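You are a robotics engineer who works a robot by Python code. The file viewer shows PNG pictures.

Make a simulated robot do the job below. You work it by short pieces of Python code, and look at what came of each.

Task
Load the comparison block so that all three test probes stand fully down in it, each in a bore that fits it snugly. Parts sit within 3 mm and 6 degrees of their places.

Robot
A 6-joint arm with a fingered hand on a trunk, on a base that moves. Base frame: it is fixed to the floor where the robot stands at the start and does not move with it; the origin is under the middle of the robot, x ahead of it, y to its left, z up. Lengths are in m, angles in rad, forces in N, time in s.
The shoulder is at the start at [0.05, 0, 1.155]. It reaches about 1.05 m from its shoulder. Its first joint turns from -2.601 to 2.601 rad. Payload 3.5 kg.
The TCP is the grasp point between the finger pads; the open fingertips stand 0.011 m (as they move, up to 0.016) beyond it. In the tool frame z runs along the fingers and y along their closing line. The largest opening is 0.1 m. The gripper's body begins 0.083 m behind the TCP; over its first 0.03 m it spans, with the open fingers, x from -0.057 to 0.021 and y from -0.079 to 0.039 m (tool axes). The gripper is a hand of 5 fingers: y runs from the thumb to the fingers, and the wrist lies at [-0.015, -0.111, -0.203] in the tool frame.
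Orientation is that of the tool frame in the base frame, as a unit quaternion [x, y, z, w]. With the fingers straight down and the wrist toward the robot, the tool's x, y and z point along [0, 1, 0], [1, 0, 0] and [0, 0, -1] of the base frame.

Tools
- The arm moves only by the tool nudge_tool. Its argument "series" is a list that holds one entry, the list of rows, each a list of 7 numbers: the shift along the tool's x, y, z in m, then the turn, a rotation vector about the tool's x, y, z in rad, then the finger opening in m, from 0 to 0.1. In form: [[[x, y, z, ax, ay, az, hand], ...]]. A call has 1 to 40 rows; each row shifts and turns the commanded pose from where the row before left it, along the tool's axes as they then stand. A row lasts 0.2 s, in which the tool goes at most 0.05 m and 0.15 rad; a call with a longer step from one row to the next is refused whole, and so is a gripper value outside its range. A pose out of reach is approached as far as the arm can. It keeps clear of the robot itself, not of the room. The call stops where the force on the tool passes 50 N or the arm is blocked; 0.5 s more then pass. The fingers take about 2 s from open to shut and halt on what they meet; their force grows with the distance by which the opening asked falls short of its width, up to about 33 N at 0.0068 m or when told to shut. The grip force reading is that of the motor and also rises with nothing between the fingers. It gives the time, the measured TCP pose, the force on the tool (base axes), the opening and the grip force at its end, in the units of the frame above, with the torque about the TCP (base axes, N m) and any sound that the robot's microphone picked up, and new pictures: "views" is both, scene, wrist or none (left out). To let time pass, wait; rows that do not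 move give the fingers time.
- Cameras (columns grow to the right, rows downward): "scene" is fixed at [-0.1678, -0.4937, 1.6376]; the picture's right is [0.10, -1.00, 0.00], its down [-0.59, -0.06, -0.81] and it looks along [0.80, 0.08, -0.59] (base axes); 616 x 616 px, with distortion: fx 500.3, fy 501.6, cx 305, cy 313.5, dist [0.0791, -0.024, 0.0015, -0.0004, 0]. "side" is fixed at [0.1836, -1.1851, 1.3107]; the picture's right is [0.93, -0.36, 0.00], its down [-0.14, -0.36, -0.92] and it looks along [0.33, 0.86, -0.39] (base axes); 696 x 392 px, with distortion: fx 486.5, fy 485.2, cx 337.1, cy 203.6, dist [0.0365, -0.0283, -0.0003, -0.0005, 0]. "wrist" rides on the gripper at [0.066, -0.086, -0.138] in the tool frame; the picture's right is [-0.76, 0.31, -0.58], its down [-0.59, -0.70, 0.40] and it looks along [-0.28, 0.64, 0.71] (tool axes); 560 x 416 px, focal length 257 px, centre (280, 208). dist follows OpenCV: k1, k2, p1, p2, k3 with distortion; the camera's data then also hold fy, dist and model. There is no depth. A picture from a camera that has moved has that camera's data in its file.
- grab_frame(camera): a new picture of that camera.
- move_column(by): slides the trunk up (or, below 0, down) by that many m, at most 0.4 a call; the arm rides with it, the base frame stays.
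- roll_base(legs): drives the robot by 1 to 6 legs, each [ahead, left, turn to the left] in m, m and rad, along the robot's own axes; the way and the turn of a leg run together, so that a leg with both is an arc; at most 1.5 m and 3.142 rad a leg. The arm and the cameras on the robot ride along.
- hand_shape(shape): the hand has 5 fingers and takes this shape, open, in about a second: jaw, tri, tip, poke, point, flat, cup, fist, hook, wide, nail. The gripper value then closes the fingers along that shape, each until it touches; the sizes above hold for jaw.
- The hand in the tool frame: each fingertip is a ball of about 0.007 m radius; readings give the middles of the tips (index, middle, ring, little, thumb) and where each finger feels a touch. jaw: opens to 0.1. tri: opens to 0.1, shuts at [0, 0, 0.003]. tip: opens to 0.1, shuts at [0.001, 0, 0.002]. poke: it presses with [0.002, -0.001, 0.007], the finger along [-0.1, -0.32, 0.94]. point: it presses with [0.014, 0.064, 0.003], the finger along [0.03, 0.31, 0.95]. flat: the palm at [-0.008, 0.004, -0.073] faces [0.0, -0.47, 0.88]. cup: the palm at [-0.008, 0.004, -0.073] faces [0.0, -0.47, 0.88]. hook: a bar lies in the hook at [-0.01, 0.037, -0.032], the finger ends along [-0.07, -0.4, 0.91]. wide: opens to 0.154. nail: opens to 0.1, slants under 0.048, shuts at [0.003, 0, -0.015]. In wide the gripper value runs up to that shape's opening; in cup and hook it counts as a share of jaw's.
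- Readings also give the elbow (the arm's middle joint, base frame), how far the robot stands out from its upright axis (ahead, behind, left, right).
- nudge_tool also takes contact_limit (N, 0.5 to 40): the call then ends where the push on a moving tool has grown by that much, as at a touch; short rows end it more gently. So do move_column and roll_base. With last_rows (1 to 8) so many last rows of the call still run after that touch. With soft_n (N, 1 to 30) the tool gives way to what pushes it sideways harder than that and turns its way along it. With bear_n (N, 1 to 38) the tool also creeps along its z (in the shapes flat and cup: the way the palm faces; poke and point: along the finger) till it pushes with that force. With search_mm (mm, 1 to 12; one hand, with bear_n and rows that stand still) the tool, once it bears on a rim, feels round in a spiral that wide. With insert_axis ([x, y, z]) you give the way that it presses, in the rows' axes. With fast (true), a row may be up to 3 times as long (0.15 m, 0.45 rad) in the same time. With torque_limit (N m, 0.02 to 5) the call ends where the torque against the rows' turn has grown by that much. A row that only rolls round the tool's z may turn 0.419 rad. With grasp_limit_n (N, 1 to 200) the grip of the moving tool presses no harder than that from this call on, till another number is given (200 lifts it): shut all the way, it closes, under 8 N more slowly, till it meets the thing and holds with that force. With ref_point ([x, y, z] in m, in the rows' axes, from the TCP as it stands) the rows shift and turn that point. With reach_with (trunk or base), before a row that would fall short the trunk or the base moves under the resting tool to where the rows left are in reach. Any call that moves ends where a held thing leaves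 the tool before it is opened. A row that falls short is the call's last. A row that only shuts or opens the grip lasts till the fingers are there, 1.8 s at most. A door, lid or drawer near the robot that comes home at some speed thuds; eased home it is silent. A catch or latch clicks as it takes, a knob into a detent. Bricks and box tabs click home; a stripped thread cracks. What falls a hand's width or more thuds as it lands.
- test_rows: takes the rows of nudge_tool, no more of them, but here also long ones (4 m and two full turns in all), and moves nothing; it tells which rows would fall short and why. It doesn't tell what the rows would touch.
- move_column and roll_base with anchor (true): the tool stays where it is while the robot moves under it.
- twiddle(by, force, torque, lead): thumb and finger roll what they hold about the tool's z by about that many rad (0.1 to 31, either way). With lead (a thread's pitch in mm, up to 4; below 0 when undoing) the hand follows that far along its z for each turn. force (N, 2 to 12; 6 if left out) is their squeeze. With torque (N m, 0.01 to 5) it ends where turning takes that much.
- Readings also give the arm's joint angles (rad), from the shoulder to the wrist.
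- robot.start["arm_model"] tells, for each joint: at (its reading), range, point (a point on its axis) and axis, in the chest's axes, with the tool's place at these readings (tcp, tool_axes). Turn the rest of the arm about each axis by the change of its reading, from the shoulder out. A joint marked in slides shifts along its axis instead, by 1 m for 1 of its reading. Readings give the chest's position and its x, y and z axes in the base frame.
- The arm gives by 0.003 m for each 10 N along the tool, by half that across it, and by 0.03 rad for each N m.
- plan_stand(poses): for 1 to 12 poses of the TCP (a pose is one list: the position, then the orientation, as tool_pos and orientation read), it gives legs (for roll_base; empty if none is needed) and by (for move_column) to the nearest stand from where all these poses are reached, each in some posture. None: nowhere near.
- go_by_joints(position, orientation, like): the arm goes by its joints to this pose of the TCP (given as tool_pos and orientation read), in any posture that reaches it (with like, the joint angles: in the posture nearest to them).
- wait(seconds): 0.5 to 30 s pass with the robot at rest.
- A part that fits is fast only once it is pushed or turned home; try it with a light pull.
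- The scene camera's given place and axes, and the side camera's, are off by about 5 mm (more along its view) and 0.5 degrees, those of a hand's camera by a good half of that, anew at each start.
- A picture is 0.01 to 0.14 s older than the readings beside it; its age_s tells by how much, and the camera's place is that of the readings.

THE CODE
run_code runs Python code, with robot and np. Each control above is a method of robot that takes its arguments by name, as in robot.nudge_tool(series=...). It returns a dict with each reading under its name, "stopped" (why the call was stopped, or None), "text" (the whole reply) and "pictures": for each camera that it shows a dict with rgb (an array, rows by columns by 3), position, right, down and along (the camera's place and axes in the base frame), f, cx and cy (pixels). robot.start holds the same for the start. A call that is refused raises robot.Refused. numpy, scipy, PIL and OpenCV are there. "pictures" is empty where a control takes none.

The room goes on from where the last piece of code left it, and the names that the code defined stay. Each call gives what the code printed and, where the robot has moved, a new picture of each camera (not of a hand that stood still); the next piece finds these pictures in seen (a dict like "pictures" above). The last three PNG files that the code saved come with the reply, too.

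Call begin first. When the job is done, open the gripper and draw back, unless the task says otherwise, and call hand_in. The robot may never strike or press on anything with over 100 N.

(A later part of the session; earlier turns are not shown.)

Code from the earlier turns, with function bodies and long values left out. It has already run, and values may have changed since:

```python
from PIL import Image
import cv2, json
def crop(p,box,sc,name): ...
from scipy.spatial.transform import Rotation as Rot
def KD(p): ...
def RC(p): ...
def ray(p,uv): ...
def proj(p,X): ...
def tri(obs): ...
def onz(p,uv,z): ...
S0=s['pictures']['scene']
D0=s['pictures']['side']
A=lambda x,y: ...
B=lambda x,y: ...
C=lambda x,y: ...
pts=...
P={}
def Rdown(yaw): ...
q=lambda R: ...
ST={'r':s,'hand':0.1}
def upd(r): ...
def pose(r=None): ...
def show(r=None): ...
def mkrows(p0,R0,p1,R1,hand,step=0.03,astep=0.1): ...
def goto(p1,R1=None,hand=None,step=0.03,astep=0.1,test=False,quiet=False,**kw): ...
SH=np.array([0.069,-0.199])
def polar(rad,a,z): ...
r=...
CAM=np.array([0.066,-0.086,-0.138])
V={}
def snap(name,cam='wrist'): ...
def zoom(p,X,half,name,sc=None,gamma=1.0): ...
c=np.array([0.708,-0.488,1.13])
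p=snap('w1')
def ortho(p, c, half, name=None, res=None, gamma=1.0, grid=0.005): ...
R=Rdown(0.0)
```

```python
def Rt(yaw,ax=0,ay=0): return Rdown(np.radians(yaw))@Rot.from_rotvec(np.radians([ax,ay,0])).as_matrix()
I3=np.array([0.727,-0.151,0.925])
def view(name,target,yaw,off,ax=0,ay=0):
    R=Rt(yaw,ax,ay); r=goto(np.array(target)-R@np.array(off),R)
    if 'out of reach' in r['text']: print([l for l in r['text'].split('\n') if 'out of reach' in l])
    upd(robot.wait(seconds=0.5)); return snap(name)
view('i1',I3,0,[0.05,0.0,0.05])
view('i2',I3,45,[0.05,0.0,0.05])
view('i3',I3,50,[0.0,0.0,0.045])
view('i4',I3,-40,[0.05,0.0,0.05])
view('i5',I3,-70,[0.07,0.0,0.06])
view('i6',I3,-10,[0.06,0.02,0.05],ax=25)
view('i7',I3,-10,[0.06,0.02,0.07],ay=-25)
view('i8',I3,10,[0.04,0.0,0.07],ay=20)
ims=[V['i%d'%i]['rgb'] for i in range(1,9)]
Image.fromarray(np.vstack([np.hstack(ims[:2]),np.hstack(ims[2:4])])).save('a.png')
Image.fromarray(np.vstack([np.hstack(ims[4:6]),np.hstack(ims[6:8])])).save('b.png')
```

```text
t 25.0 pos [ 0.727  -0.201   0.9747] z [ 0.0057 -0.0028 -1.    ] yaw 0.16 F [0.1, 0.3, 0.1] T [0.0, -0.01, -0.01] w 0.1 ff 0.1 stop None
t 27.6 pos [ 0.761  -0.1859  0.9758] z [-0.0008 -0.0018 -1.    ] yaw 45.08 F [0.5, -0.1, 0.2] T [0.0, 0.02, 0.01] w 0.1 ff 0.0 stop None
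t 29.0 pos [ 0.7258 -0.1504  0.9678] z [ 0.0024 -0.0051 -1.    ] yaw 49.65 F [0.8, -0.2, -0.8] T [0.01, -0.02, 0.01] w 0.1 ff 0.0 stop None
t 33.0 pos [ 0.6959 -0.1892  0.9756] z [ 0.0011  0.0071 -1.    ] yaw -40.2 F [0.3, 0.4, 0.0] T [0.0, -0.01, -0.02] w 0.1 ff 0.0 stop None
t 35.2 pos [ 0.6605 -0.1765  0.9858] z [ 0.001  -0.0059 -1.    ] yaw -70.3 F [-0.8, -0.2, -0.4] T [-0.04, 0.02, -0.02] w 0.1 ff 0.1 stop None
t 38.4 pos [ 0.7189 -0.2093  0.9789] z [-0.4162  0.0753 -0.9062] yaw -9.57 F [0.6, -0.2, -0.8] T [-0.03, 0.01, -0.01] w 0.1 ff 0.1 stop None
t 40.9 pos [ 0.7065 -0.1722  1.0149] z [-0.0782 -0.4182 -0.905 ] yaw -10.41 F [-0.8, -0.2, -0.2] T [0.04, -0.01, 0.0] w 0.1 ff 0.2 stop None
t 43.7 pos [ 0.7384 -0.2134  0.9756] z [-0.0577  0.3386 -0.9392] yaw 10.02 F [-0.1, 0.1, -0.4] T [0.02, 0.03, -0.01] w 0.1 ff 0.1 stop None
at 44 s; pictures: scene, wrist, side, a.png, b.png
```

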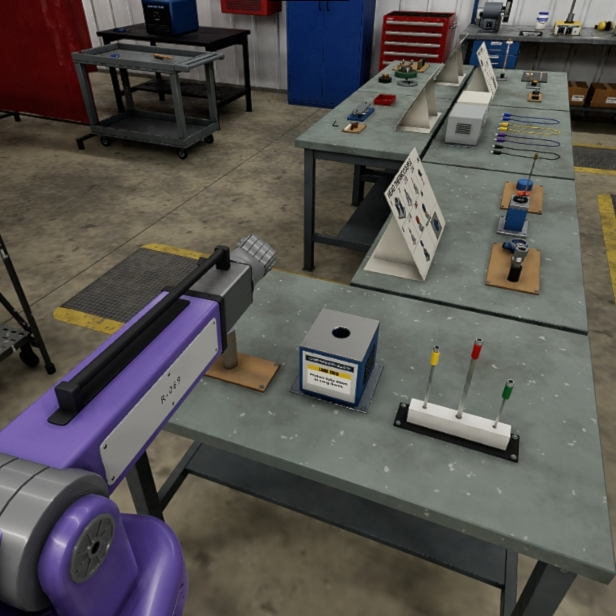

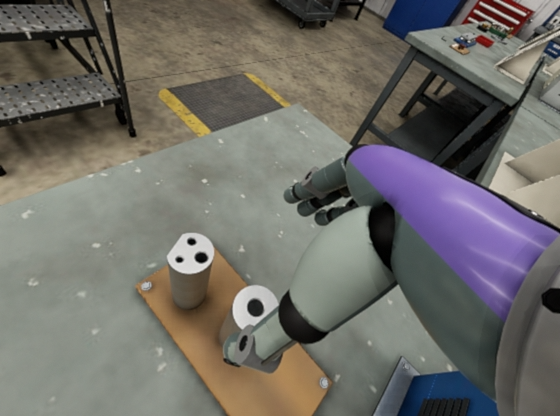

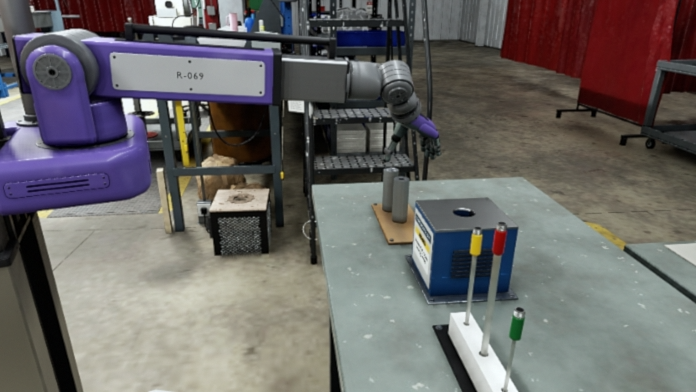

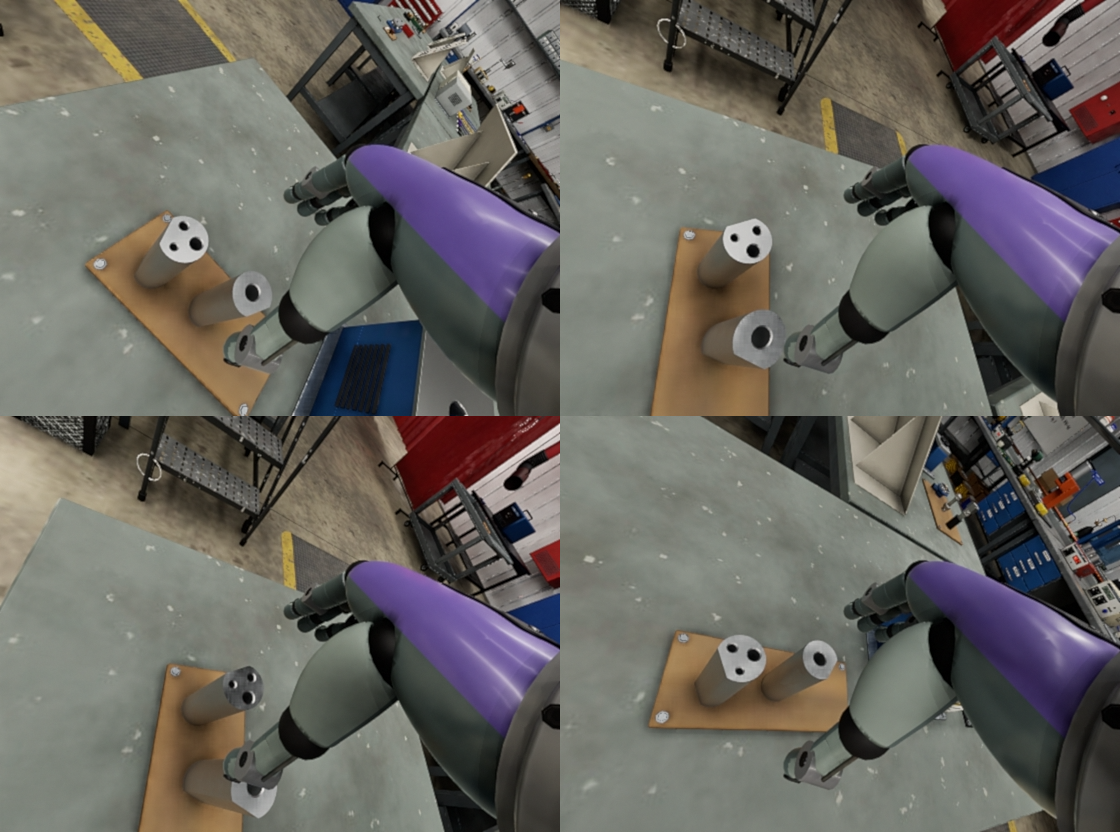

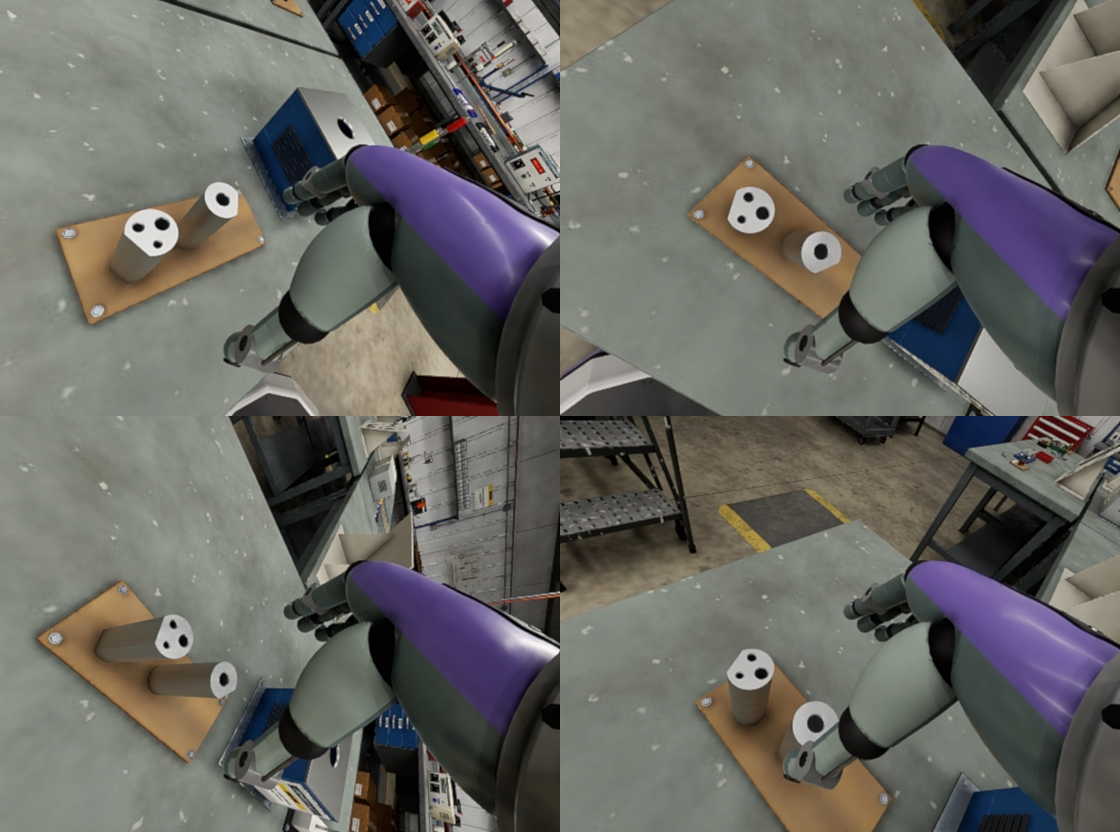

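```python
from scipy import ndimage as ndi
from scipy.optimize import least_squares
from scipy.spatial import cKDTree
V['S0']=S0;V['D0']=D0
handmask=np.zeros((416,560),np.uint8)
cv2.fillPoly(handmask,[np.array([(275,185),(345,140),(420,145),(560,225),(560,416),(470,416),(400,300),(280,380),(215,375),(215,330),(280,285),(300,235)])],1)
def o2w(c,half,res,ij):
    n=int(round(2*half/res)); return np.array([c[0]-(ij[0]-(n-1)/2)*res,c[1]-(ij[1]-(n-1)/2)*res,c[2]])
TAB=np.array([[0.60,0.09],[0.32,-0.93],[0.92,-1.1],[1.21,-0.07]])
def speckles(p,z=0.805):
    im=p['rgb'].astype(float);g=im.mean(-1)
    d=ndi.gaussian_filter(g,0.9)-ndi.median_filter(g,11)
    mx=(d==ndi.maximum_filter(d,7))&(d>11)
    out=[]
    med=np.stack([ndi.median_filter(im[...,k],11) for k in range(3)],-1)
    for v,u in zip(*np.nonzero(mx)):
        if u<8 or v<8 or u>g.shape[1]-9 or v>g.shape[0]-9: continue
        if g.shape==(416,560) and handmask[v,u]: continue
        m=med[v,u]
        if not(m[1]>m[0]+1 and abs(m[1]-m[2])<18 and 70<m[1]<200): continue
        w=d[v-6:v+7,u-6:u+7]
        if w.min()<-14: continue
        lab,_=ndi.label(w>0.4*d[v,u]);mk=lab==lab[6,6]
        if mk[0].any() or mk[-1].any() or mk[:,0].any() or mk[:,-1].any(): continue
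        cy,cx=ndi.center_of_mass((w-0.4*d[v,u])*mk)
        uv=(u-6+cx,v-6+cy);o,vv=ray(p,uv)
        if vv[2]>-0.3: continue
        X=onz(p,uv,z)
        if cv2.pointPolygonTest(TAB.astype(np.float32),(float(X[0]),float(X[1])),False)<0: continue
        out.append((uv,X,d[v,u]))
    return out
SP={k:speckles(p) for k,p in V.items()}
print({k:len(v) for k,v in SP.items()})
import matplotlib;matplotlib.use('Agg');import matplotlib.pyplot as plt
plt.figure(figsize=(12,9))
for k,v in SP.items():
    X=np.array([a[1] for a in v]);plt.plot(-X[:,1],X[:,0],'x' if k in('S0','D0') else '.',ms=4,label=k)
plt.axis('equal');plt.legend();plt.tight_layout();plt.savefig('a.png');plt.close()
```

```text
{'w0': 49, 'w1': 33, 'w2': 32, 'w3': 35, 'w4': 38, 'w5': 29, 'i1': 19, 'i2': 27, 'i3': 19, 'i4': 48, 'i5': 40, 'i6': 45, 'i7': 41, 'i8': 25, 'S0': 64, 'D0': 33}
Traceback (most recent call last):
  File "code10", line 35, in <module>
    import matplotlib;matplotlib.use('Agg');import matplotlib.pyplot as plt
    ^^^^^^^^^^^^^^^^^
ModuleNotFoundError: No module named 'matplotlib'
at 44 s; pictures: none, as the robot has not moved
```

```python
im=np.full((1000,1300,3),255,np.uint8)
for k,v in SP.items():
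    for a in v:
        X=a[1];pt=(int((0.15-X[1])*1000),int((1.27-X[0])*1000))
        cv2.circle(im,pt,2 if k in('S0','D0') else 1,{'S0':(255,0,0),'D0':(0,160,0)}.get(k,(0,0,0)),-1)
Image.fromarray(im).save('a.png')
t=[ortho(V[k],I3,0.028,res=0.056/300) for k in ['w5','i1','i2','i3','i4','i5','i6','i7','i8']]
Image.fromarray(np.vstack([np.hstack(t[i:i+3]) for i in (0,3,6)])).save('b.png')
```

```text
at 44 s; pictures: a.png, b.png
```

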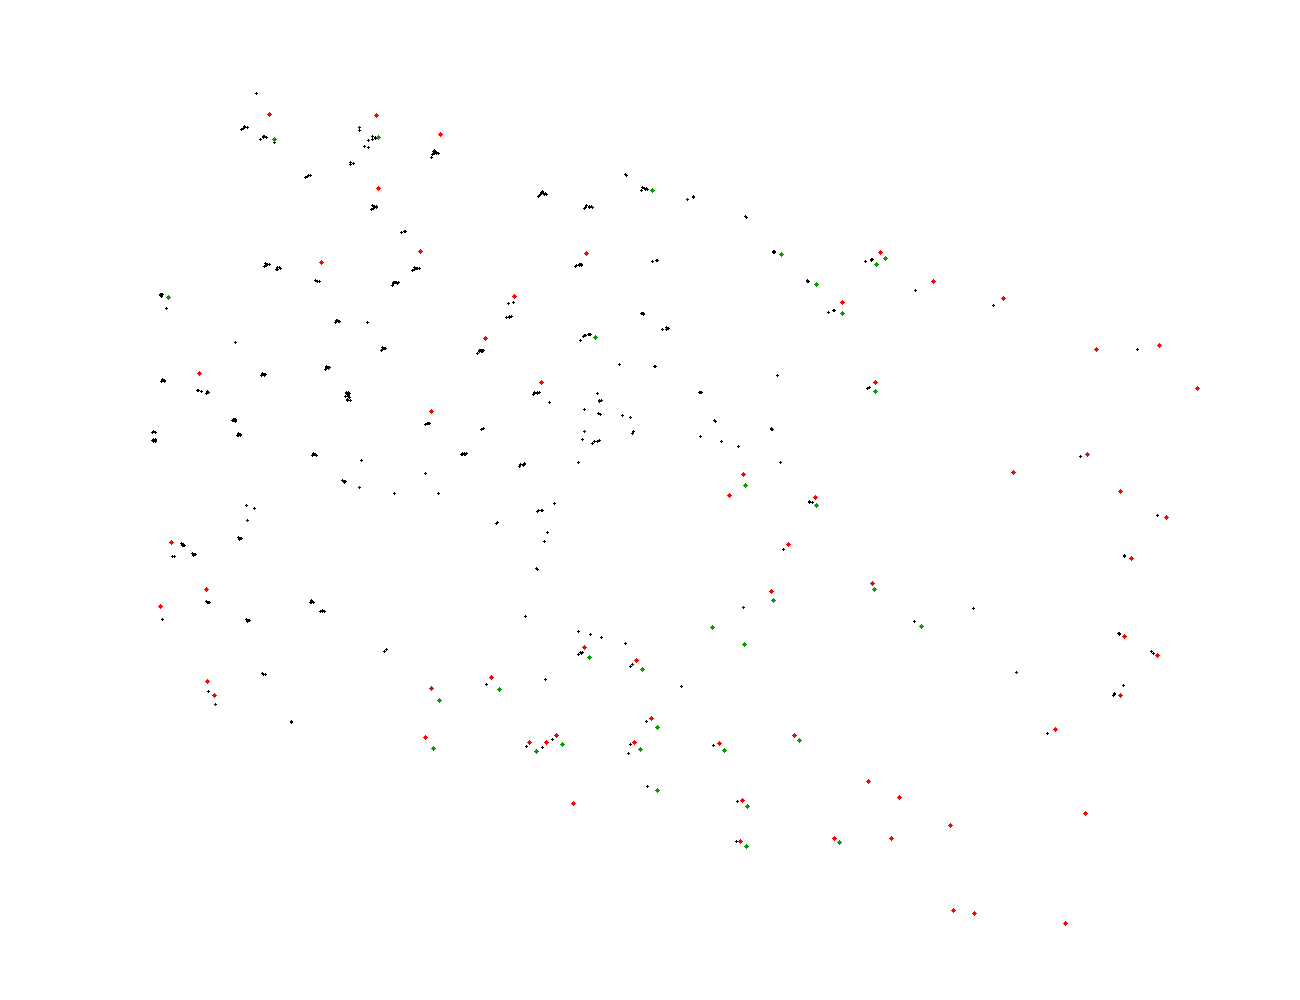

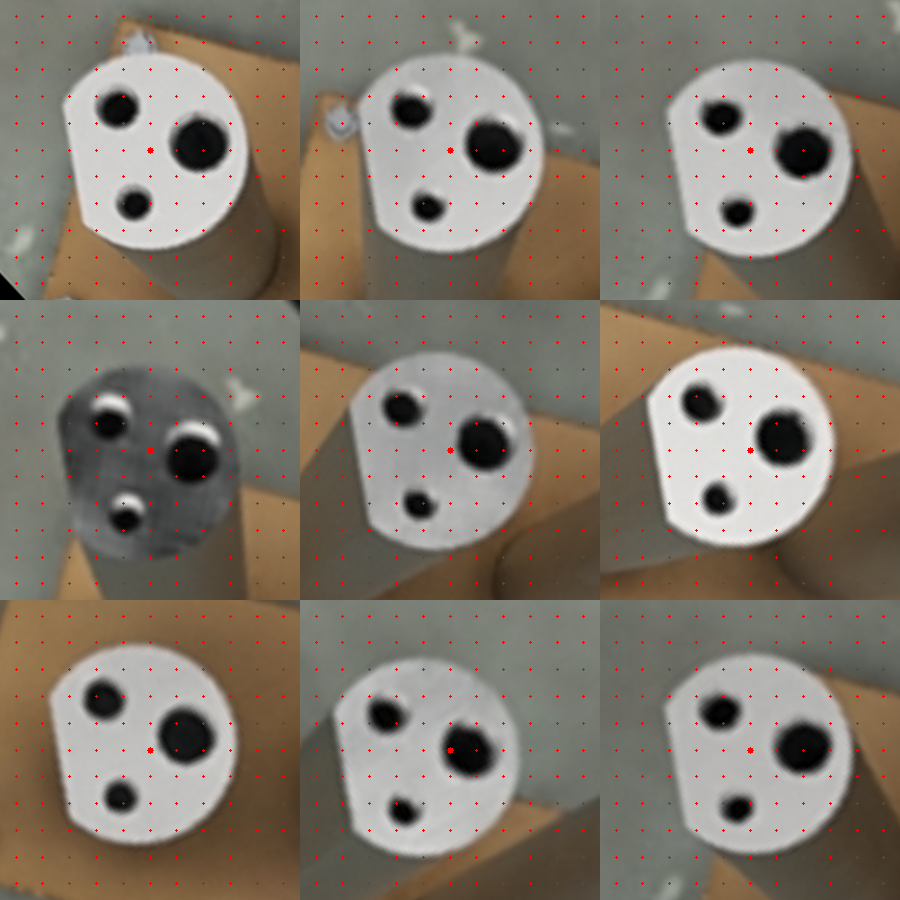

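```python
def sample(p,X):
    uv=proj(p,X.reshape(-1,3)).reshape(-1,2)
    g=p['rgb'].astype(float)
    return np.stack([ndi.map_coordinates(g[...,k],[uv[:,1],uv[:,0]],order=3,mode='nearest') for k in range(3)],-1).reshape(X.shape[:-1]+(3,))
def fitcirc(p,c,r,angs,w=0.004,sign=0,it=2):
    c=np.array(c,float)
    for _ in range(it):
        rr=np.linspace(r-w,r+w,81);a=np.radians(angs)
        X=np.stack([c[0]+np.cos(a)[:,None]*rr,c[1]+np.sin(a)[:,None]*rr,np.full((len(a),81),c[2])],-1)
        s_=sample(p,X);d=np.gradient(s_,axis=1)
        m=np.linalg.norm(d,axis=-1) if sign==0 else sign*d.sum(-1)
        m=ndi.gaussian_filter1d(m,2,axis=1)
        k=m.argmax(1);E=X[np.arange(len(a)),k]
        f=least_squares(lambda x:np.hypot(E[:,0]-x[0],E[:,1]-x[1])-x[2],[c[0],c[1],r],loss='cauchy',f_scale=0.0002,x_scale=0.001)
        c[:2]=f.x[:2];r=f.x[2];w=0.0015
    return c,r,np.median(np.abs(f.fun))
ext={'I3':[],'WELL':[]}
for k in ['w5','i1','i2','i3','i4','i5','i6','i7','i8']:
    c,r,e=fitcirc(V[k],I3+[0,0.0015,0],0.0183,np.arange(145,415,5),w=0.0035);print(k,c,round(r,5),round(e,5));ext['I3'].append((k,proj(V[k],c)))
for k in ['w0','w1','w2','w3','w4']:
    c,r,e=fitcirc(V[k],[0.710,-0.483,0.945],0.0205,np.arange(0,360,5),w=0.004,sign=1);print(k,c,round(r,5),round(e,5))
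t=[ortho(V[k],[0.710,-0.483,0.945],0.028,res=0.056/300) for k in ['w0','w1','w2','w3','w4','S0']]
Image.fromarray(np.vstack([np.hstack(t[i:i+3]) for i in (0,3)])).save('b.png')
```

```text
w5 [ 0.7268 -0.1509  0.925 ] 0.01835 5e-05
i1 [ 0.7264 -0.15    0.925 ] 0.01843 5e-05
i2 [ 0.7254 -0.1517  0.925 ] 0.01829 5e-05
i3 [ 0.7244 -0.1494  0.925 ] 0.01816 9e-05
i4 [ 0.7268 -0.1483  0.925 ] 0.01833 5e-05
i5 [ 0.7277 -0.1481  0.925 ] 0.01851 8e-05
i6 [ 0.7281 -0.1486  0.925 ] 0.01852 4e-05
i7 [ 0.7256 -0.1455  0.925 ] 0.01834 6e-05
i8 [ 0.7262 -0.1515  0.925 ] 0.0185 7e-05
w0 [ 0.7099 -0.4823  0.945 ] 0.02031 0.00011
w1 [ 0.7109 -0.4843  0.945 ] 0.02047 0.0001
w2 [ 0.7111 -0.4832  0.945 ] 0.02048 6e-05
w3 [ 0.71   -0.4828  0.945 ] 0.02031 0.00015
w4 [ 0.7076 -0.4813  0.945 ] 0.01851 0.00054
at 44 s; pictures: b.png
```

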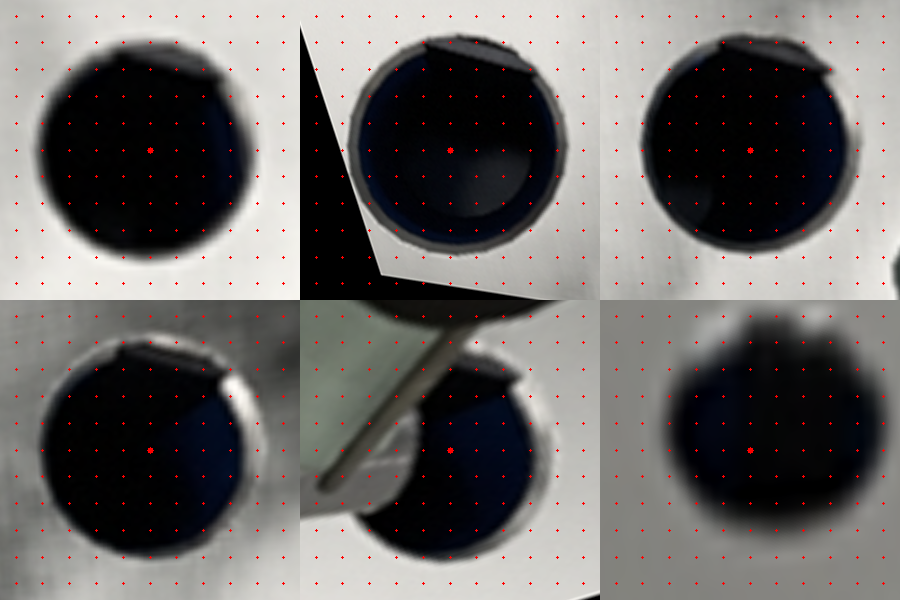

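```python
ext['WELL']=[]
for k in ['w0','w1','w2']:
    c,r,e=fitcirc(V[k],[0.710,-0.483,0.945],0.0205,np.arange(0,360,5),w=0.004,sign=1);ext['WELL'].append((k,proj(V[k],c)))
def corr(p,x):
    # x: shift (cam axes), rotvec (cam axes)
    R=RC(p);Q=dict(p);Q['position']=np.array(p['position'])+R.T@x[:3]
    R2=(R.T@Rot.from_rotvec(x[3:6]).as_matrix()).T
    Q['right'],Q['down'],Q['along']=R2;return Q
def cluster(items,th):
    X=np.array([a[2][:2] for a in items])
    from scipy.cluster.hierarchy import fcluster,linkage
    lab=fcluster(linkage(X,'complete'),th,'distance');out=[]
    for l in set(lab):
        g=[items[i] for i in np.nonzero(lab==l)[0]]
        ks=[a[0] for a in g]
        g=[a for a in g if ks.count(a[0])==1]
        if len(g)>=2: out.append(g)
    return out
def BA(tracks,ext,keys,jit=(0.0004,0.0012),x0=None):
    from scipy.sparse import lil_matrix
    nk=len(keys);nt=len(tracks);en=list(ext)
    o_t=7+6*nk;o_e=o_t+2*nt
    x=np.zeros(o_e+3*len(en));x[6]=0.805
    for i,g in enumerate(tracks): x[o_t+2*i:o_t+2*i+2]=np.mean([a[2][:2] for a in g],0)
    for i,n in enumerate(en): x[o_e+3*i:o_e+3*i+3]=tri([(V[k],uv) for k,uv in ext[n]])[0]
    ob={k:[] for k in keys}
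    for i,g in enumerate(tracks):
        for a in g: ob[a[0]].append((o_t+2*i,o_t+2*i+1,6,a[1][0],a[1][1],1/0.4))
    for i,n in enumerate(en):
        for k,uv in ext[n]: ob[k].append((o_e+3*i,o_e+3*i+1,o_e+3*i+2,uv[0],uv[1],1/(0.15 if k[0] not in 'SD' else 0.4)))
    ob={k:np.array(v) for k,v in ob.items()}
    def cam(x,j):
        k=keys[j];d=x[7+6*j:13+6*j]
        return corr(V[k],d) if k[0] in 'SD' else corr(corr(V[k],x[:6]),d)
    def f(x):
        r=[x[:3]/0.004,x[3:6]/0.008]
        for j,k in enumerate(keys):
            d=x[7+6*j:13+6*j];sg=(0.01,0.015) if k[0] in 'SD' else jit
            r+=[d[:3]/sg[0],d[3:]/sg[1]]
            o=ob[k];e=(proj(cam(x,j),x[o[:,:3].astype(int)]).reshape(-1,2)-o[:,3:5])*o[:,5:6]
            n2=(e**2).sum(1,keepdims=True)+1e-9
            r.append((e*np.sqrt(4*np.log1p(n2/4)/n2)).ravel())
        return np.concatenate(r)
    sol=least_squares(f,x,x_scale=0.001,max_nfev=25);x=sol.x
    cov=np.linalg.pinv(sol.jac.T@sol.jac);sd=np.sqrt(np.diag(cov))
    print('cost',sol.cost,'n',len(sol.fun),'he',x[:6],'sd',sd[:6],'z',x[6])
    for i,n in enumerate(en): print(n,x[o_e+3*i:o_e+3*i+3],sd[o_e+3*i:o_e+3*i+3])
    for j,k in enumerate(keys): print(k,len(ob[k]),x[7+6*j:13+6*j]*1000)
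    return x,{k:cam(x,j) for j,k in enumerate(keys)},x[o_t:o_e].reshape(-1,2)
wk=[k for k in V if k[0] not in 'SD']
items=[(k,a[0],a[1]) for k in wk for a in SP[k]]
tr=cluster(items,0.009);print(len(tr))
x,VC,TP=BA(tr,ext,wk)
```

```text
87
cost 80.93873946431155 n 952 he [ 0.0002  0.0019  0.0004  0.0041 -0.0003  0.0019] sd [0.0005 0.0004 0.0006 0.0009 0.0007 0.0008] z 0.8009626344727674
I3 [ 0.728  -0.1502  0.9189] [0.0003 0.0003 0.0007]
WELL [ 0.7106 -0.4847  0.9403] [0.0004 0.0004 0.001 ]
w0 40 [ 0.6061  0.2298  0.1602  0.1247  0.6604 -0.2201]
w1 28 [-0.0332 -0.4131 -0.1931  0.447   0.3003 -0.1605]
w2 29 [-0.1469  0.2046 -0.456  -0.1548 -0.0826  0.5563]
w3 31 [-0.2479  0.0822  0.0749 -0.2429 -0.8242 -0.8432]
w4 34 [ 0.2498  0.1628 -0.1794  0.4849  0.3162 -0.8867]
w5 29 [-0.0729 -0.3082 -0.0095 -0.3415 -1.1396  0.3589]
i1 20 [-0.7487  0.0015 -0.291  -0.075  -0.0974  1.165 ]
i2 26 [-0.0345 -0.614  -0.2356  0.3805  0.7113  0.1075]
i3 18 [ 0.2023  0.5364  0.0818 -1.1097  0.0277  0.2909]
i4 35 [-0.1376 -0.267  -0.3584 -0.1922 -0.1593  0.4943]
i5 38 [-0.1431 -0.1118  0.3008  0.494  -0.4624 -1.1293]
i6 40 [ 0.6204  0.1504  0.4035 -0.3879 -0.1494 -1.0216]
i7 39 [0.1379 0.2237 0.177  0.4764 1.3119 0.2275]
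i8 24 [-0.2499  0.1415  0.5287  0.1887 -0.4196  1.1027]
at 44 s; pictures: none, as the robot has not moved
```

```python
zt=x[6];TP3=np.c_[TP,np.full(len(TP),zt)]
allw=[(k,a[0],onz(VC[k],a[0],zt)) for k in wk for a in SP[k]]
AW=np.array([a[2] for a in allw])
fx={}
for k in ['S0','D0']:
    uv=np.array([a[0] for a in SP[k]]);d=np.zeros(6)
    # coarse image shift by voting
    pr=proj(V[k],AW);df=(uv[:,None]-pr[None]).reshape(-1,2);df=df[np.linalg.norm(df,axis=1)<9]
    cnt=[(np.linalg.norm(df-a,axis=1)<1).sum() for a in df];sh=df[np.argmax(cnt)];print(k,sh,max(cnt))
    pr=pr+sh
    for th in (2.5,1.5,1.2):
        ds,ix=cKDTree(uv).query(pr);m=ds<th
        d=least_squares(lambda d:np.r_[((proj(corr(V[k],d),AW[m])-uv[ix[m]])/0.5).ravel(),d[:3]/0.008,d[3:]/0.012],d,x_scale=0.001,loss='soft_l1').x
        pr=proj(corr(V[k],d),AW)
    print(d,m.sum());fx[k]=corr(V[k],d)
items=allw+[(k,a[0],onz(fx[k],a[0],zt)) for k in fx for a in SP[k]]
tr=cluster(items,0.005);print(len(tr))
ext2={k:list(v) for k,v in ext.items()}
x,VC,TP=BA(tr,ext2,wk+['S0','D0'])
HE=x[:6].copy();XS=x[7+6*len(wk):13+6*len(wk)].copy();XD=x[13+6*len(wk):19+6*len(wk)].copy()
for k,(a,b) in pts.items():
    P[k],e=tri([(VC['S0'],a),(VC['D0'],b)]);print(k,P[k],e)
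```

```text
S0 [ 1.4452 -3.1104] 75
[-0.0002  0.0026  0.0021 -0.0042 -0.0032 -0.0103] 127
D0 [-0.2651 -0.0092] 66
[ 0.0018 -0.0005  0.001   0.     -0.0009  0.001 ] 65
112
cost 78.9794692520315 n 1152 he [ 0.0002  0.0019  0.0003  0.0041 -0.0002  0.0018] sd [0.0005 0.0004 0.0006 0.0008 0.0007 0.0008] z 0.8010181633413891
I3 [ 0.728  -0.1502  0.9189] [0.0003 0.0003 0.0007]
WELL [ 0.7105 -0.4847  0.9404] [0.0003 0.0004 0.001 ]
w0 41 [ 0.6164  0.2209  0.1191  0.199   0.6474 -0.3154]
w1 29 [-0.0298 -0.4184 -0.2419  0.4489  0.4226 -0.147 ]
w2 28 [-0.1274  0.1875 -0.4925 -0.1367 -0.0392  0.4738]
w3 31 [-0.2309  0.0741  0.0492 -0.2251 -0.7949 -0.8911]
w4 36 [ 0.2624  0.2256 -0.0743  0.6331  0.1318 -0.7969]
w5 28 [-0.071  -0.3061  0.0096 -0.368  -1.1763  0.3429]
i1 20 [-0.7537  0.0022 -0.2891 -0.14   -0.0996  1.215 ]
i2 25 [-0.0482 -0.6164 -0.2321  0.368   0.6205  0.1669]
i3 19 [ 0.182   0.5347  0.0957 -1.1216 -0.0609  0.3406]
i4 44 [-0.1402 -0.3166 -0.419  -0.2557  0.0307  0.262 ]
i5 40 [-0.1427 -0.1073  0.3153  0.5812 -0.3578 -1.1039]
i6 42 [ 0.6169  0.1683  0.4424 -0.417  -0.2275 -0.9849]
i7 40 [0.1283 0.2289 0.1914 0.3545 1.3588 0.3191]
i8 24 [-0.2602  0.1413  0.5295  0.1713 -0.4593  1.1589]
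S0 48 [  0.75     1.8979   1.7179  -4.6547  -3.9302 -10.197 ]
D0 30 [ 1.4293 -0.4724  0.214   0.1395 -0.7448  0.7735]
well [ 0.7101 -0.485   0.9425] [0.0003, 0.0003]
ins3 [ 0.7253 -0.1529  0.9205] [0.0004, 0.0004]
ins1 [ 0.7197 -0.2215  0.9194] [0.0003, 0.0003]
blkFL [ 0.6571 -0.3983  0.9396] [0.0002, 0.0002]
blkFR [ 0.6186 -0.5317  0.9406] [0.0005, 0.0005]
blkBR [ 0.7635 -0.5715  0.9404] [0.0003, 0.0003]
blkBL [ 0.799  -0.439   0.9411] [0.0005, 0.0005]
ytop [ 0.5973 -0.671   1.0102] [0.0004, 0.0004]
rtop [ 0.5792 -0.7386  1.0504] [0.0001, 0.0001]
gtop [ 0.5623 -0.8081  0.9707] [0.0, 0.0]
yhole [ 0.5976 -0.6711  0.8464] [0.0001, 0.0001]
rhole [ 0.5798 -0.7388  0.8457] [0.0005, 0.0005]
ghole [ 0.5611 -0.8059  0.8457] [0.0001, 0.0001]
plateFR [ 0.6049 -0.551   0.8047] [0.0002, 0.0002]
woodFR [ 0.6438 -0.3163  0.8051] [0.0, 0.0]
woodFL [ 0.702  -0.096   0.8075] [0.0008, 0.0008]
ybot [ 0.5979 -0.6714  0.9691] [0.0004, 0.0004]
rbot [ 0.5797 -0.7386  1.0077] [0.0003, 0.0003]
gbot [ 0.5618 -0.8084  0.9293] [0.0003, 0.0003]
ins3bot [ 0.7286 -0.1494  0.8093] [0.0004, 0.0004]
ins1bot [ 0.7202 -0.2203  0.8107] [0.0005, 0.0005]
at 44 s; pictures: none, as the robot has not moved
```

```python
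def fix(p,cam='wrist'): return corr(p,{'wrist':HE,'scene':XS,'side':XD}[cam])
I3=np.array([0.728,-0.1502,0.9189]);WELL=np.array([0.7105,-0.4847,0.9404])
def fitflat(p,c,ang,d,L=0.008,w=0.002,sign=0):
    for _ in range(2):
        n=np.array([np.cos(ang),np.sin(ang),0]);t=np.array([-n[1],n[0],0])
        tt=np.linspace(-L,L,25);rr=np.linspace(d-w,d+w,81)
        X=c+tt[:,None,None]*t+rr[None,:,None]*n
        g=np.gradient(sample(p,X),axis=1);m=np.linalg.norm(g,axis=-1) if sign==0 else sign*g.sum(-1)
        k=ndi.gaussian_filter1d(m,2,axis=1).argmax(1)
        f=least_squares(lambda a:rr[k]-a[0]-a[1]*tt,[d,0],loss='cauchy',f_scale=0.0002,x_scale=[.001,.01]).x
        ang-=np.arctan(f[1]);d=f[0];w=0.001
    return round(float(np.degrees(ang)),2),round(float(d),5)
for k in ['w5','i1','i2','i4','i5','i6','i7','i8']:
    c,r,e=fitcirc(VC[k],I3,0.0189,np.arange(145,415,5),w=0.002);print(k,c,round(r,5),fitflat(VC[k],c,np.radians(99.5),0.0147))
for k in ['w0','w1','w2','w3']:
    c,r,e=fitcirc(VC[k],WELL,0.021,np.arange(0,360,5),w=0.002,sign=1);print(k,c,round(r,5),fitflat(VC[k],c,np.radians(-15),0.018,w=0.0015,sign=1))
for k in ['i6','w5']:
  for off,r in [((0.003,-0.009),0.0055),((0.0095,0.0062),0.004),((-0.009,0.003),0.0032)]:
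    c,r,e=fitcirc(VC[k],I3+[off[0],off[1],0],r,np.arange(0,360,10),w=0.002,sign=1);d=c-I3;print(k,d,round(r*2,5),np.hypot(*d[:2]),np.degrees(np.arctan2(d[1],d[0])))
ortho(VC['i6'],I3,0.025,'a.png');ortho(VC['w1'],WELL,0.025,'b.png',gamma=0.5);ortho(VC['w3'],WELL,0.025,'c.png',gamma=0.5)
```

```text
w5 [ 0.7279 -0.1503  0.9189] 0.01889 (99.74, 0.01491)
i1 [ 0.7281 -0.1504  0.9189] 0.01897 (99.6, 0.01494)
i2 [ 0.728  -0.1503  0.9189] 0.01888 (99.99, 0.01496)
i4 [ 0.7279 -0.1502  0.9189] 0.01891 (99.75, 0.01488)
i5 [ 0.7279 -0.1502  0.9189] 0.01901 (99.7, 0.01516)
i6 [ 0.7279 -0.1501  0.9189] 0.019 (99.61, 0.01504)
i7 [ 0.728  -0.1502  0.9189] 0.01896 (99.73, 0.015)
i8 [ 0.728  -0.1502  0.9189] 0.01895 (99.96, 0.01501)
w0 [ 0.7105 -0.4846  0.9404] 0.02056 (-14.28, 0.02041)
w1 [ 0.7105 -0.4847  0.9404] 0.02093 (-15.3, 0.01706)
w2 [ 0.7106 -0.4847  0.9404] 0.0209 (-15.06, 0.01694)
w3 [ 0.7104 -0.4849  0.9404] 0.02071 (-13.77, 0.01985)
i6 [ 0.0014 -0.0093  0.    ] 0.01062 0.009418969442081123 -81.22189794279979
i6 [0.0084 0.0064 0.    ] 0.00772 0.010522724733267692 37.127271374205
i6 [-0.0103  0.0032  0.    ] 0.00601 0.010761710196453346 162.76904833183136
w5 [ 0.0009 -0.0098  0.    ] 0.01028 0.009808275793572005 -84.56102057308885
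w5 [0.0077 0.006  0.    ] 0.00704 0.00978633626172639 37.89834303618477
w5 [-0.0107  0.0029  0.    ] 0.00568 0.011074506097742744 164.96183065738225
at 44 s; pictures: a.png, b.png, c.png
```

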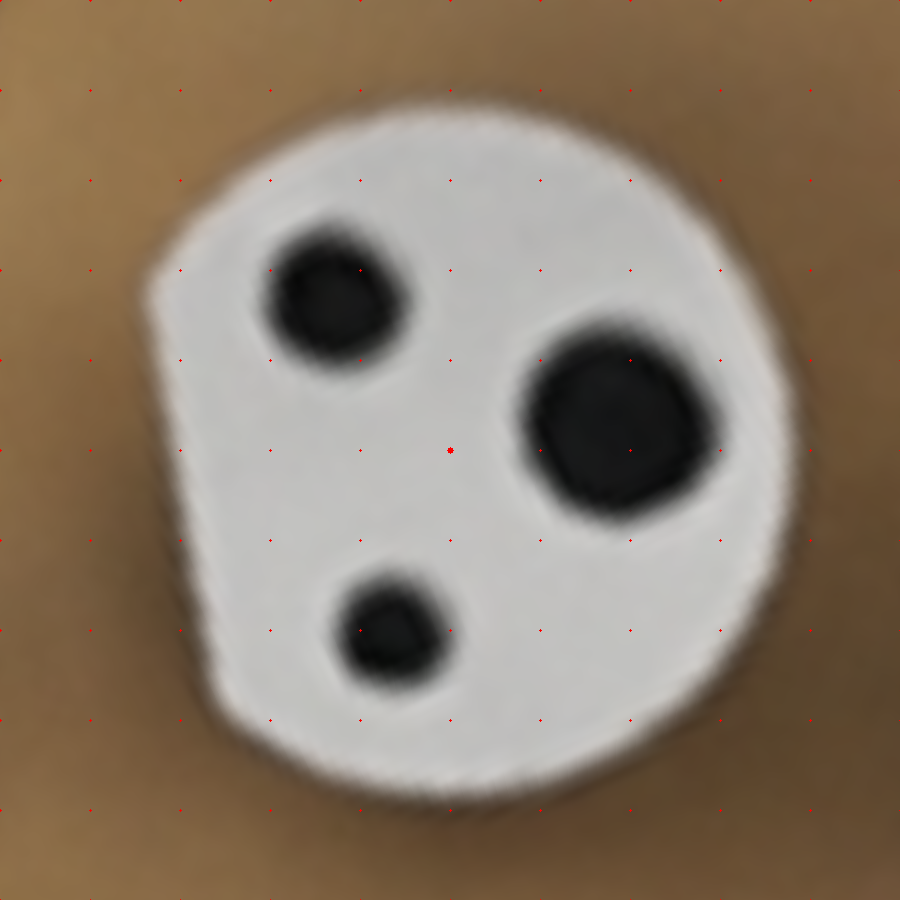

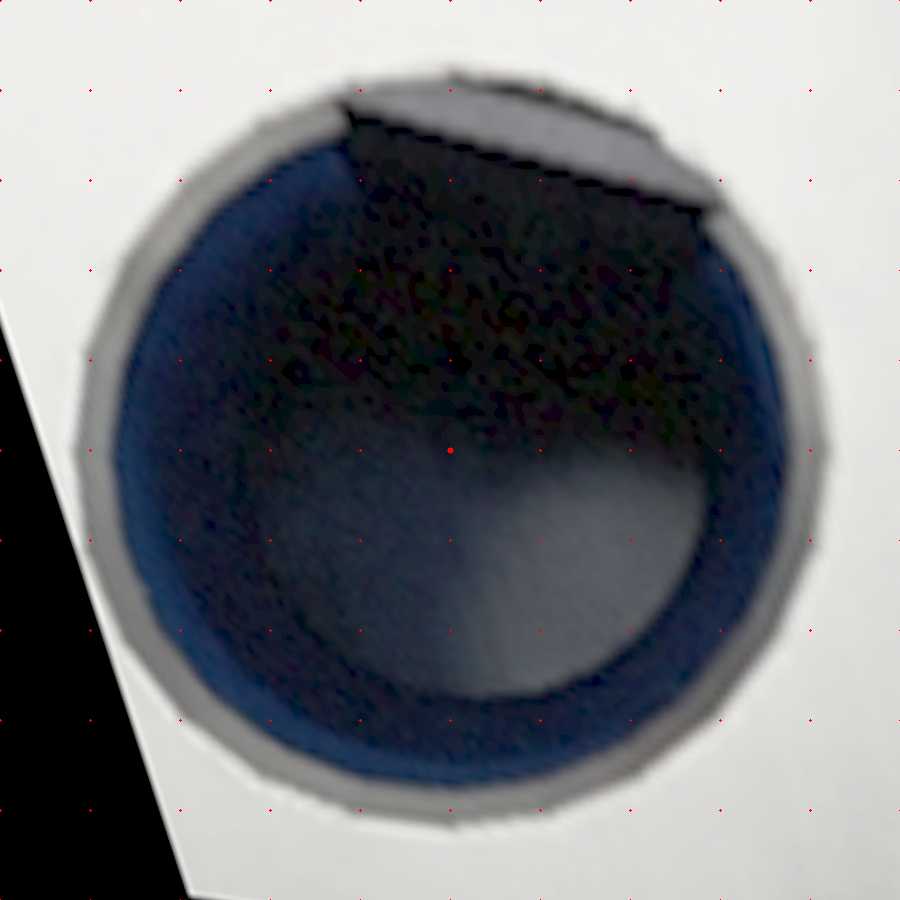

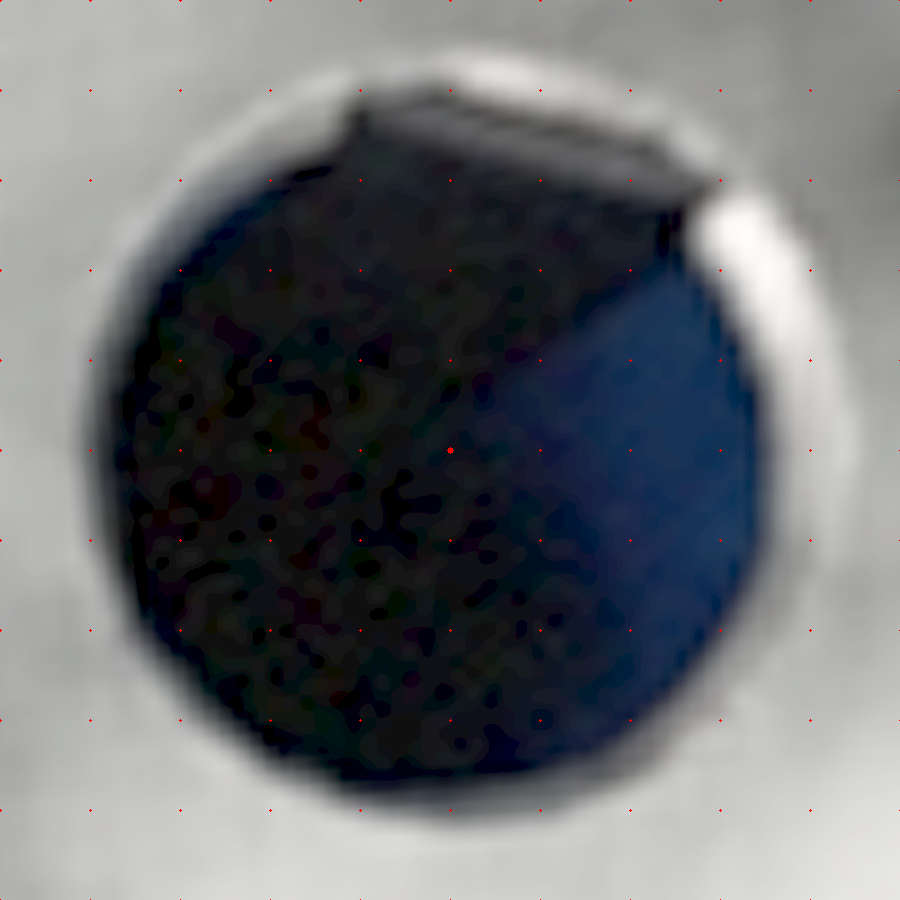

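```python
goto(I3+[0,0,0.07],Rt(30))
r=upd(robot.hand_shape(shape='tri'));print(r['fingertips'],r['gripper_width'])
def grip(w,n=1,**kw):
    ST['hand']=w
    r=upd(robot.nudge_tool(series=[[[0,0,0,0,0,0,w]]*n],**kw));return r
for w in [0.07,0.055,0.038,0.025,0.014,0.0]:
    r=grip(w,2);print(w,r['gripper_width'],r['finger_force'],r['fingertips'])
    if w in(0.038,0.014): snap('g%d'%(w*1000));snap('gs%d'%(w*1000),'side')
r=grip(0.06,2)
Image.fromarray(np.hstack([V['g38']['rgb'],V['g14']['rgb']])).save('a.png')
Image.fromarray(np.hstack([zoom(V[k],I3+[0,0,0.09],45,None,sc=7) for k in('gs38','gs14')])).save('b.png')
```

```text
t 45.7 pos [ 0.7252 -0.1489  0.9882] z [ 0.0037  0.0025 -1.    ] yaw 29.9 F [0.7, 0.1, 0.2] T [0.01, 0.01, -0.01] w 0.1 ff 0.0 stop None
[[0.0079, 0.055, -0.0014], [-0.0098, 0.058, 0.0038], [-0.0238, -0.0155, -0.0385], [-0.036, -0.0113, -0.0396], [-0.0002, -0.058, 0.0034]] 0.0996
0.07 0.0699 0.1 [[0.0084, 0.0431, 0.004], [-0.0092, 0.0415, 0.0042], [-0.0235, -0.0162, -0.0406], [-0.0336, -0.0158, -0.0488], [-0.0002, -0.0436, 0.0031]]
0.055 0.0545 0.1 [[0.0093, 0.0338, 0.0035], [-0.0092, 0.0339, 0.004], [-0.0241, -0.0154, -0.0404], [-0.0336, -0.0158, -0.0488], [0.0, -0.0354, 0.0035]]
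0.038 0.0391 0.0 [[0.0082, 0.0258, 0.0046], [-0.0088, 0.0263, 0.0024], [-0.0242, -0.0169, -0.0409], [-0.0341, -0.0157, -0.0489], [0.0001, -0.0261, 0.0014]]
0.025 0.0245 0.1 [[0.0092, 0.0199, 0.0036], [-0.0089, 0.0193, 0.0038], [-0.0242, -0.0169, -0.0409], [-0.0339, -0.016, -0.0489], [0.0001, -0.0204, 0.0033]]
0.014 0.012 0.0 [[0.0087, 0.0138, 0.0039], [-0.0087, 0.0128, 0.0037], [-0.0242, -0.0169, -0.0409], [-0.0323, -0.0161, -0.0488], [0.0003, -0.0141, 0.0038]]
0.0 0.0 12.9 [[0.009, 0.006, 0.0023], [-0.0097, 0.004, 0.0041], [-0.0242, -0.0169, -0.0409], [-0.0325, -0.0154, -0.0485], [0.0006, -0.005, 0.003]]
at 57 s; pictures: scene, wrist, side, a.png, b.png
```

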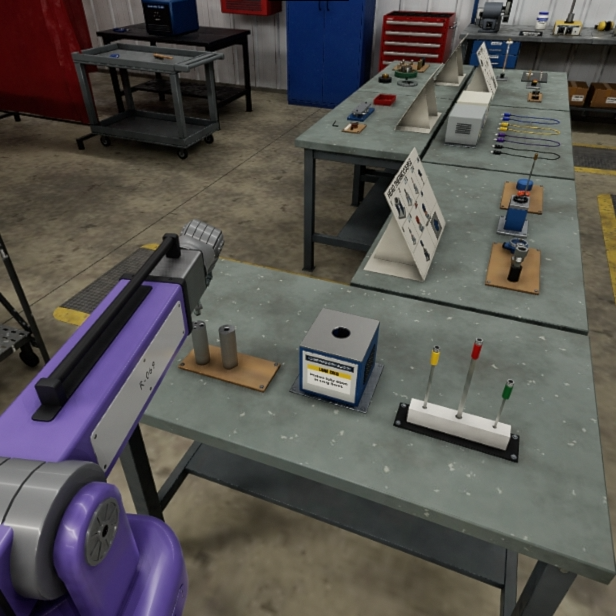

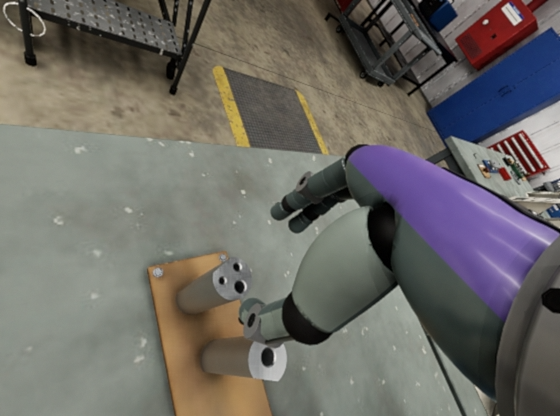

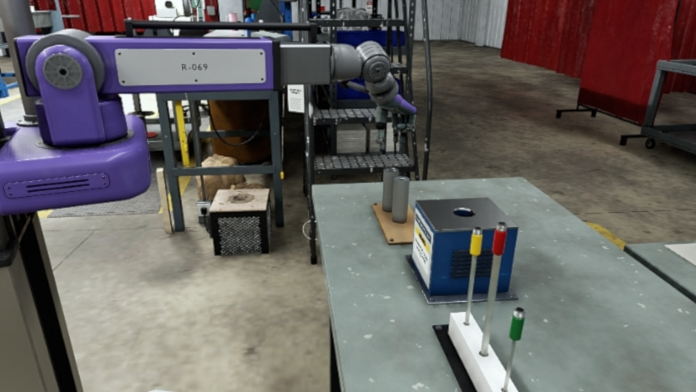

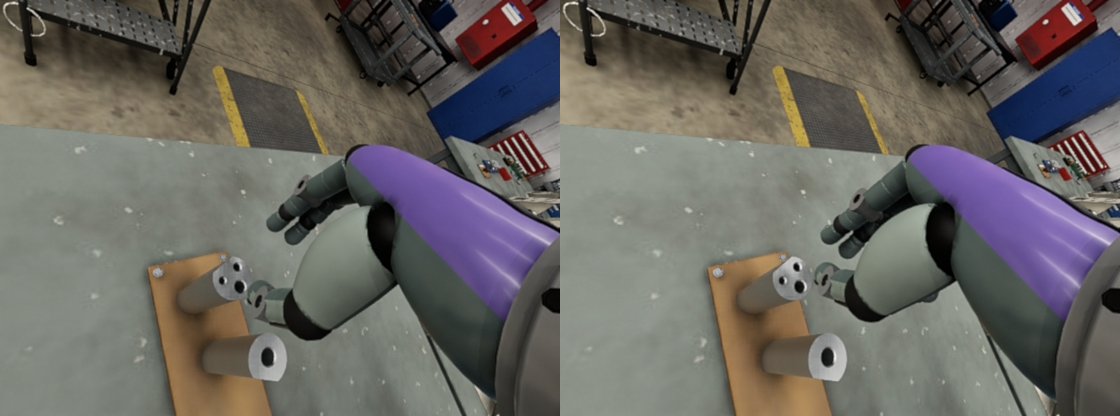

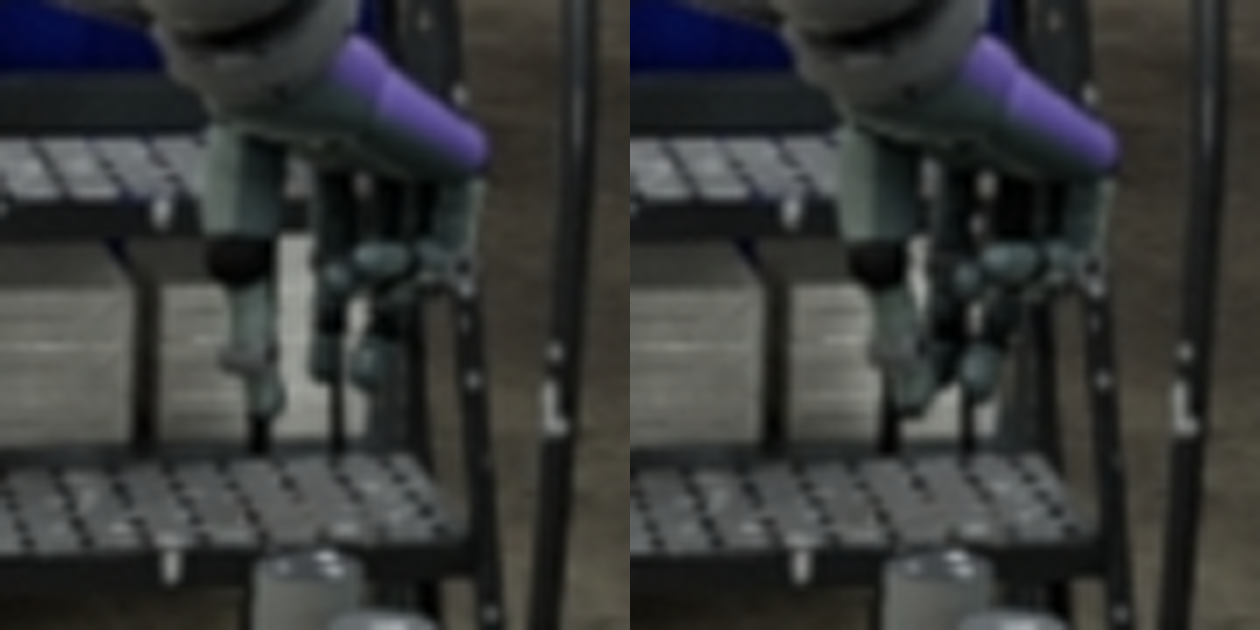

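```python
def err(p1,R1,ref=None):
    p,R=pose();ref=np.zeros(3) if ref is None else np.array(ref)
    return (p1+R1@ref)-(p+R@ref),Rot.from_matrix(R1@R.T).as_rotvec()
def settle(p1,R1,tol=0.0004,atol=0.004,n=6,gain=0.8,verbose=False,ref=None,**kw):
    p1=np.array(p1,float)
    for i in range(n):
        e,a=err(p1,R1,ref)
        if verbose: print('  e',e*1000,'a',a*1000)
        if np.linalg.norm(e)<tol and np.linalg.norm(a)<atol: break
        e,a=err(p1,R1)
        p,R=pose()
        row=[float(v) for v in np.r_[R.T@e*gain,R.T@a*gain]]+[ST['hand']]
        r=upd(robot.nudge_tool(series=[[row,[0,0,0,0,0,0,ST['hand']]]],**kw))
        if r['stopped']: print('stopped',r['stopped']);break
    e,a=err(p1,R1,ref);print('settled',i,'e',e*1000,'a',a*1000)
Rg=Rt(30)
G=I3-Rg@np.array([0,0.0007,0])
goto(G+[0,0,0.025],Rg)
settle(G+[0,0,0.025],Rg,verbose=True)
goto(G+[0,0,-0.005],Rg,step=0.01,contact_limit=4)
settle(G+[0,0,-0.005],Rg,verbose=True)
p=fix(snap('pg'));zoom(p,I3,60,'a.png')
```

```text
t 57.6 pos [ 0.7263 -0.1495  0.9438] z [-0.0057 -0.0059 -1.    ] yaw 29.84 F [-0.2, -0.6, -0.1] T [0.0, 0.0, 0.01] w 0.0602 ff 0.1 stop None
  e [ 1.0938 -1.05    0.1   ] a [ 5.9305 -5.7342  2.7585]
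  e [-0.1062  0.35    0.1   ] a [-3.4624  1.999   1.7566]
  e [-0.3062  0.35   -0.1   ] a [-3.4624  1.999   1.7566]
  e [-0.3062 -0.15   -0.3   ] a [-3.4634  1.9996 -7.1692]
  e [-0.2062  0.55   -0.4   ] a [6.4642 3.1962 0.0254]
  e [ 1.3938 -0.85   -1.1   ] a [ 1.1962 -9.9283  0.0254]
settled 5 e [-1.7062  0.45    0.3   ] a [1.0004 1.7327 2.7585]
t 62.3 pos [ 0.7284 -0.148   0.9134] z [ 0.0017 -0.001  -1.    ] yaw 29.84 F [0.1, 0.1, 0.1] T [0.02, -0.04, -0.03] w 0.0602 ff 0.0 stop None
  e [-1.0062 -2.55    0.5   ] a [1.0004 1.7327 2.7585]
  e [ 1.9938  0.75   -0.7   ] a [1.0004 1.7327 2.7585]
  e [-2.0062  1.05   -0.6   ] a [ 0.      0.     -4.4394]
  e [-0.1062 -0.05    1.7   ] a [-0.7322  2.7325 -4.4394]
  e [1.0938 0.25   1.    ] a [0.     0.     0.0254]
  e [-0.6062  0.45   -1.1   ] a [0.     0.     0.0254]
settled 5 e [ 1.0938 -0.85   -0.1   ] a [0.     0.     0.0254]
a.png origin 220 191 scale 7
at 66 s; pictures: scene, wrist, side, a.png
```

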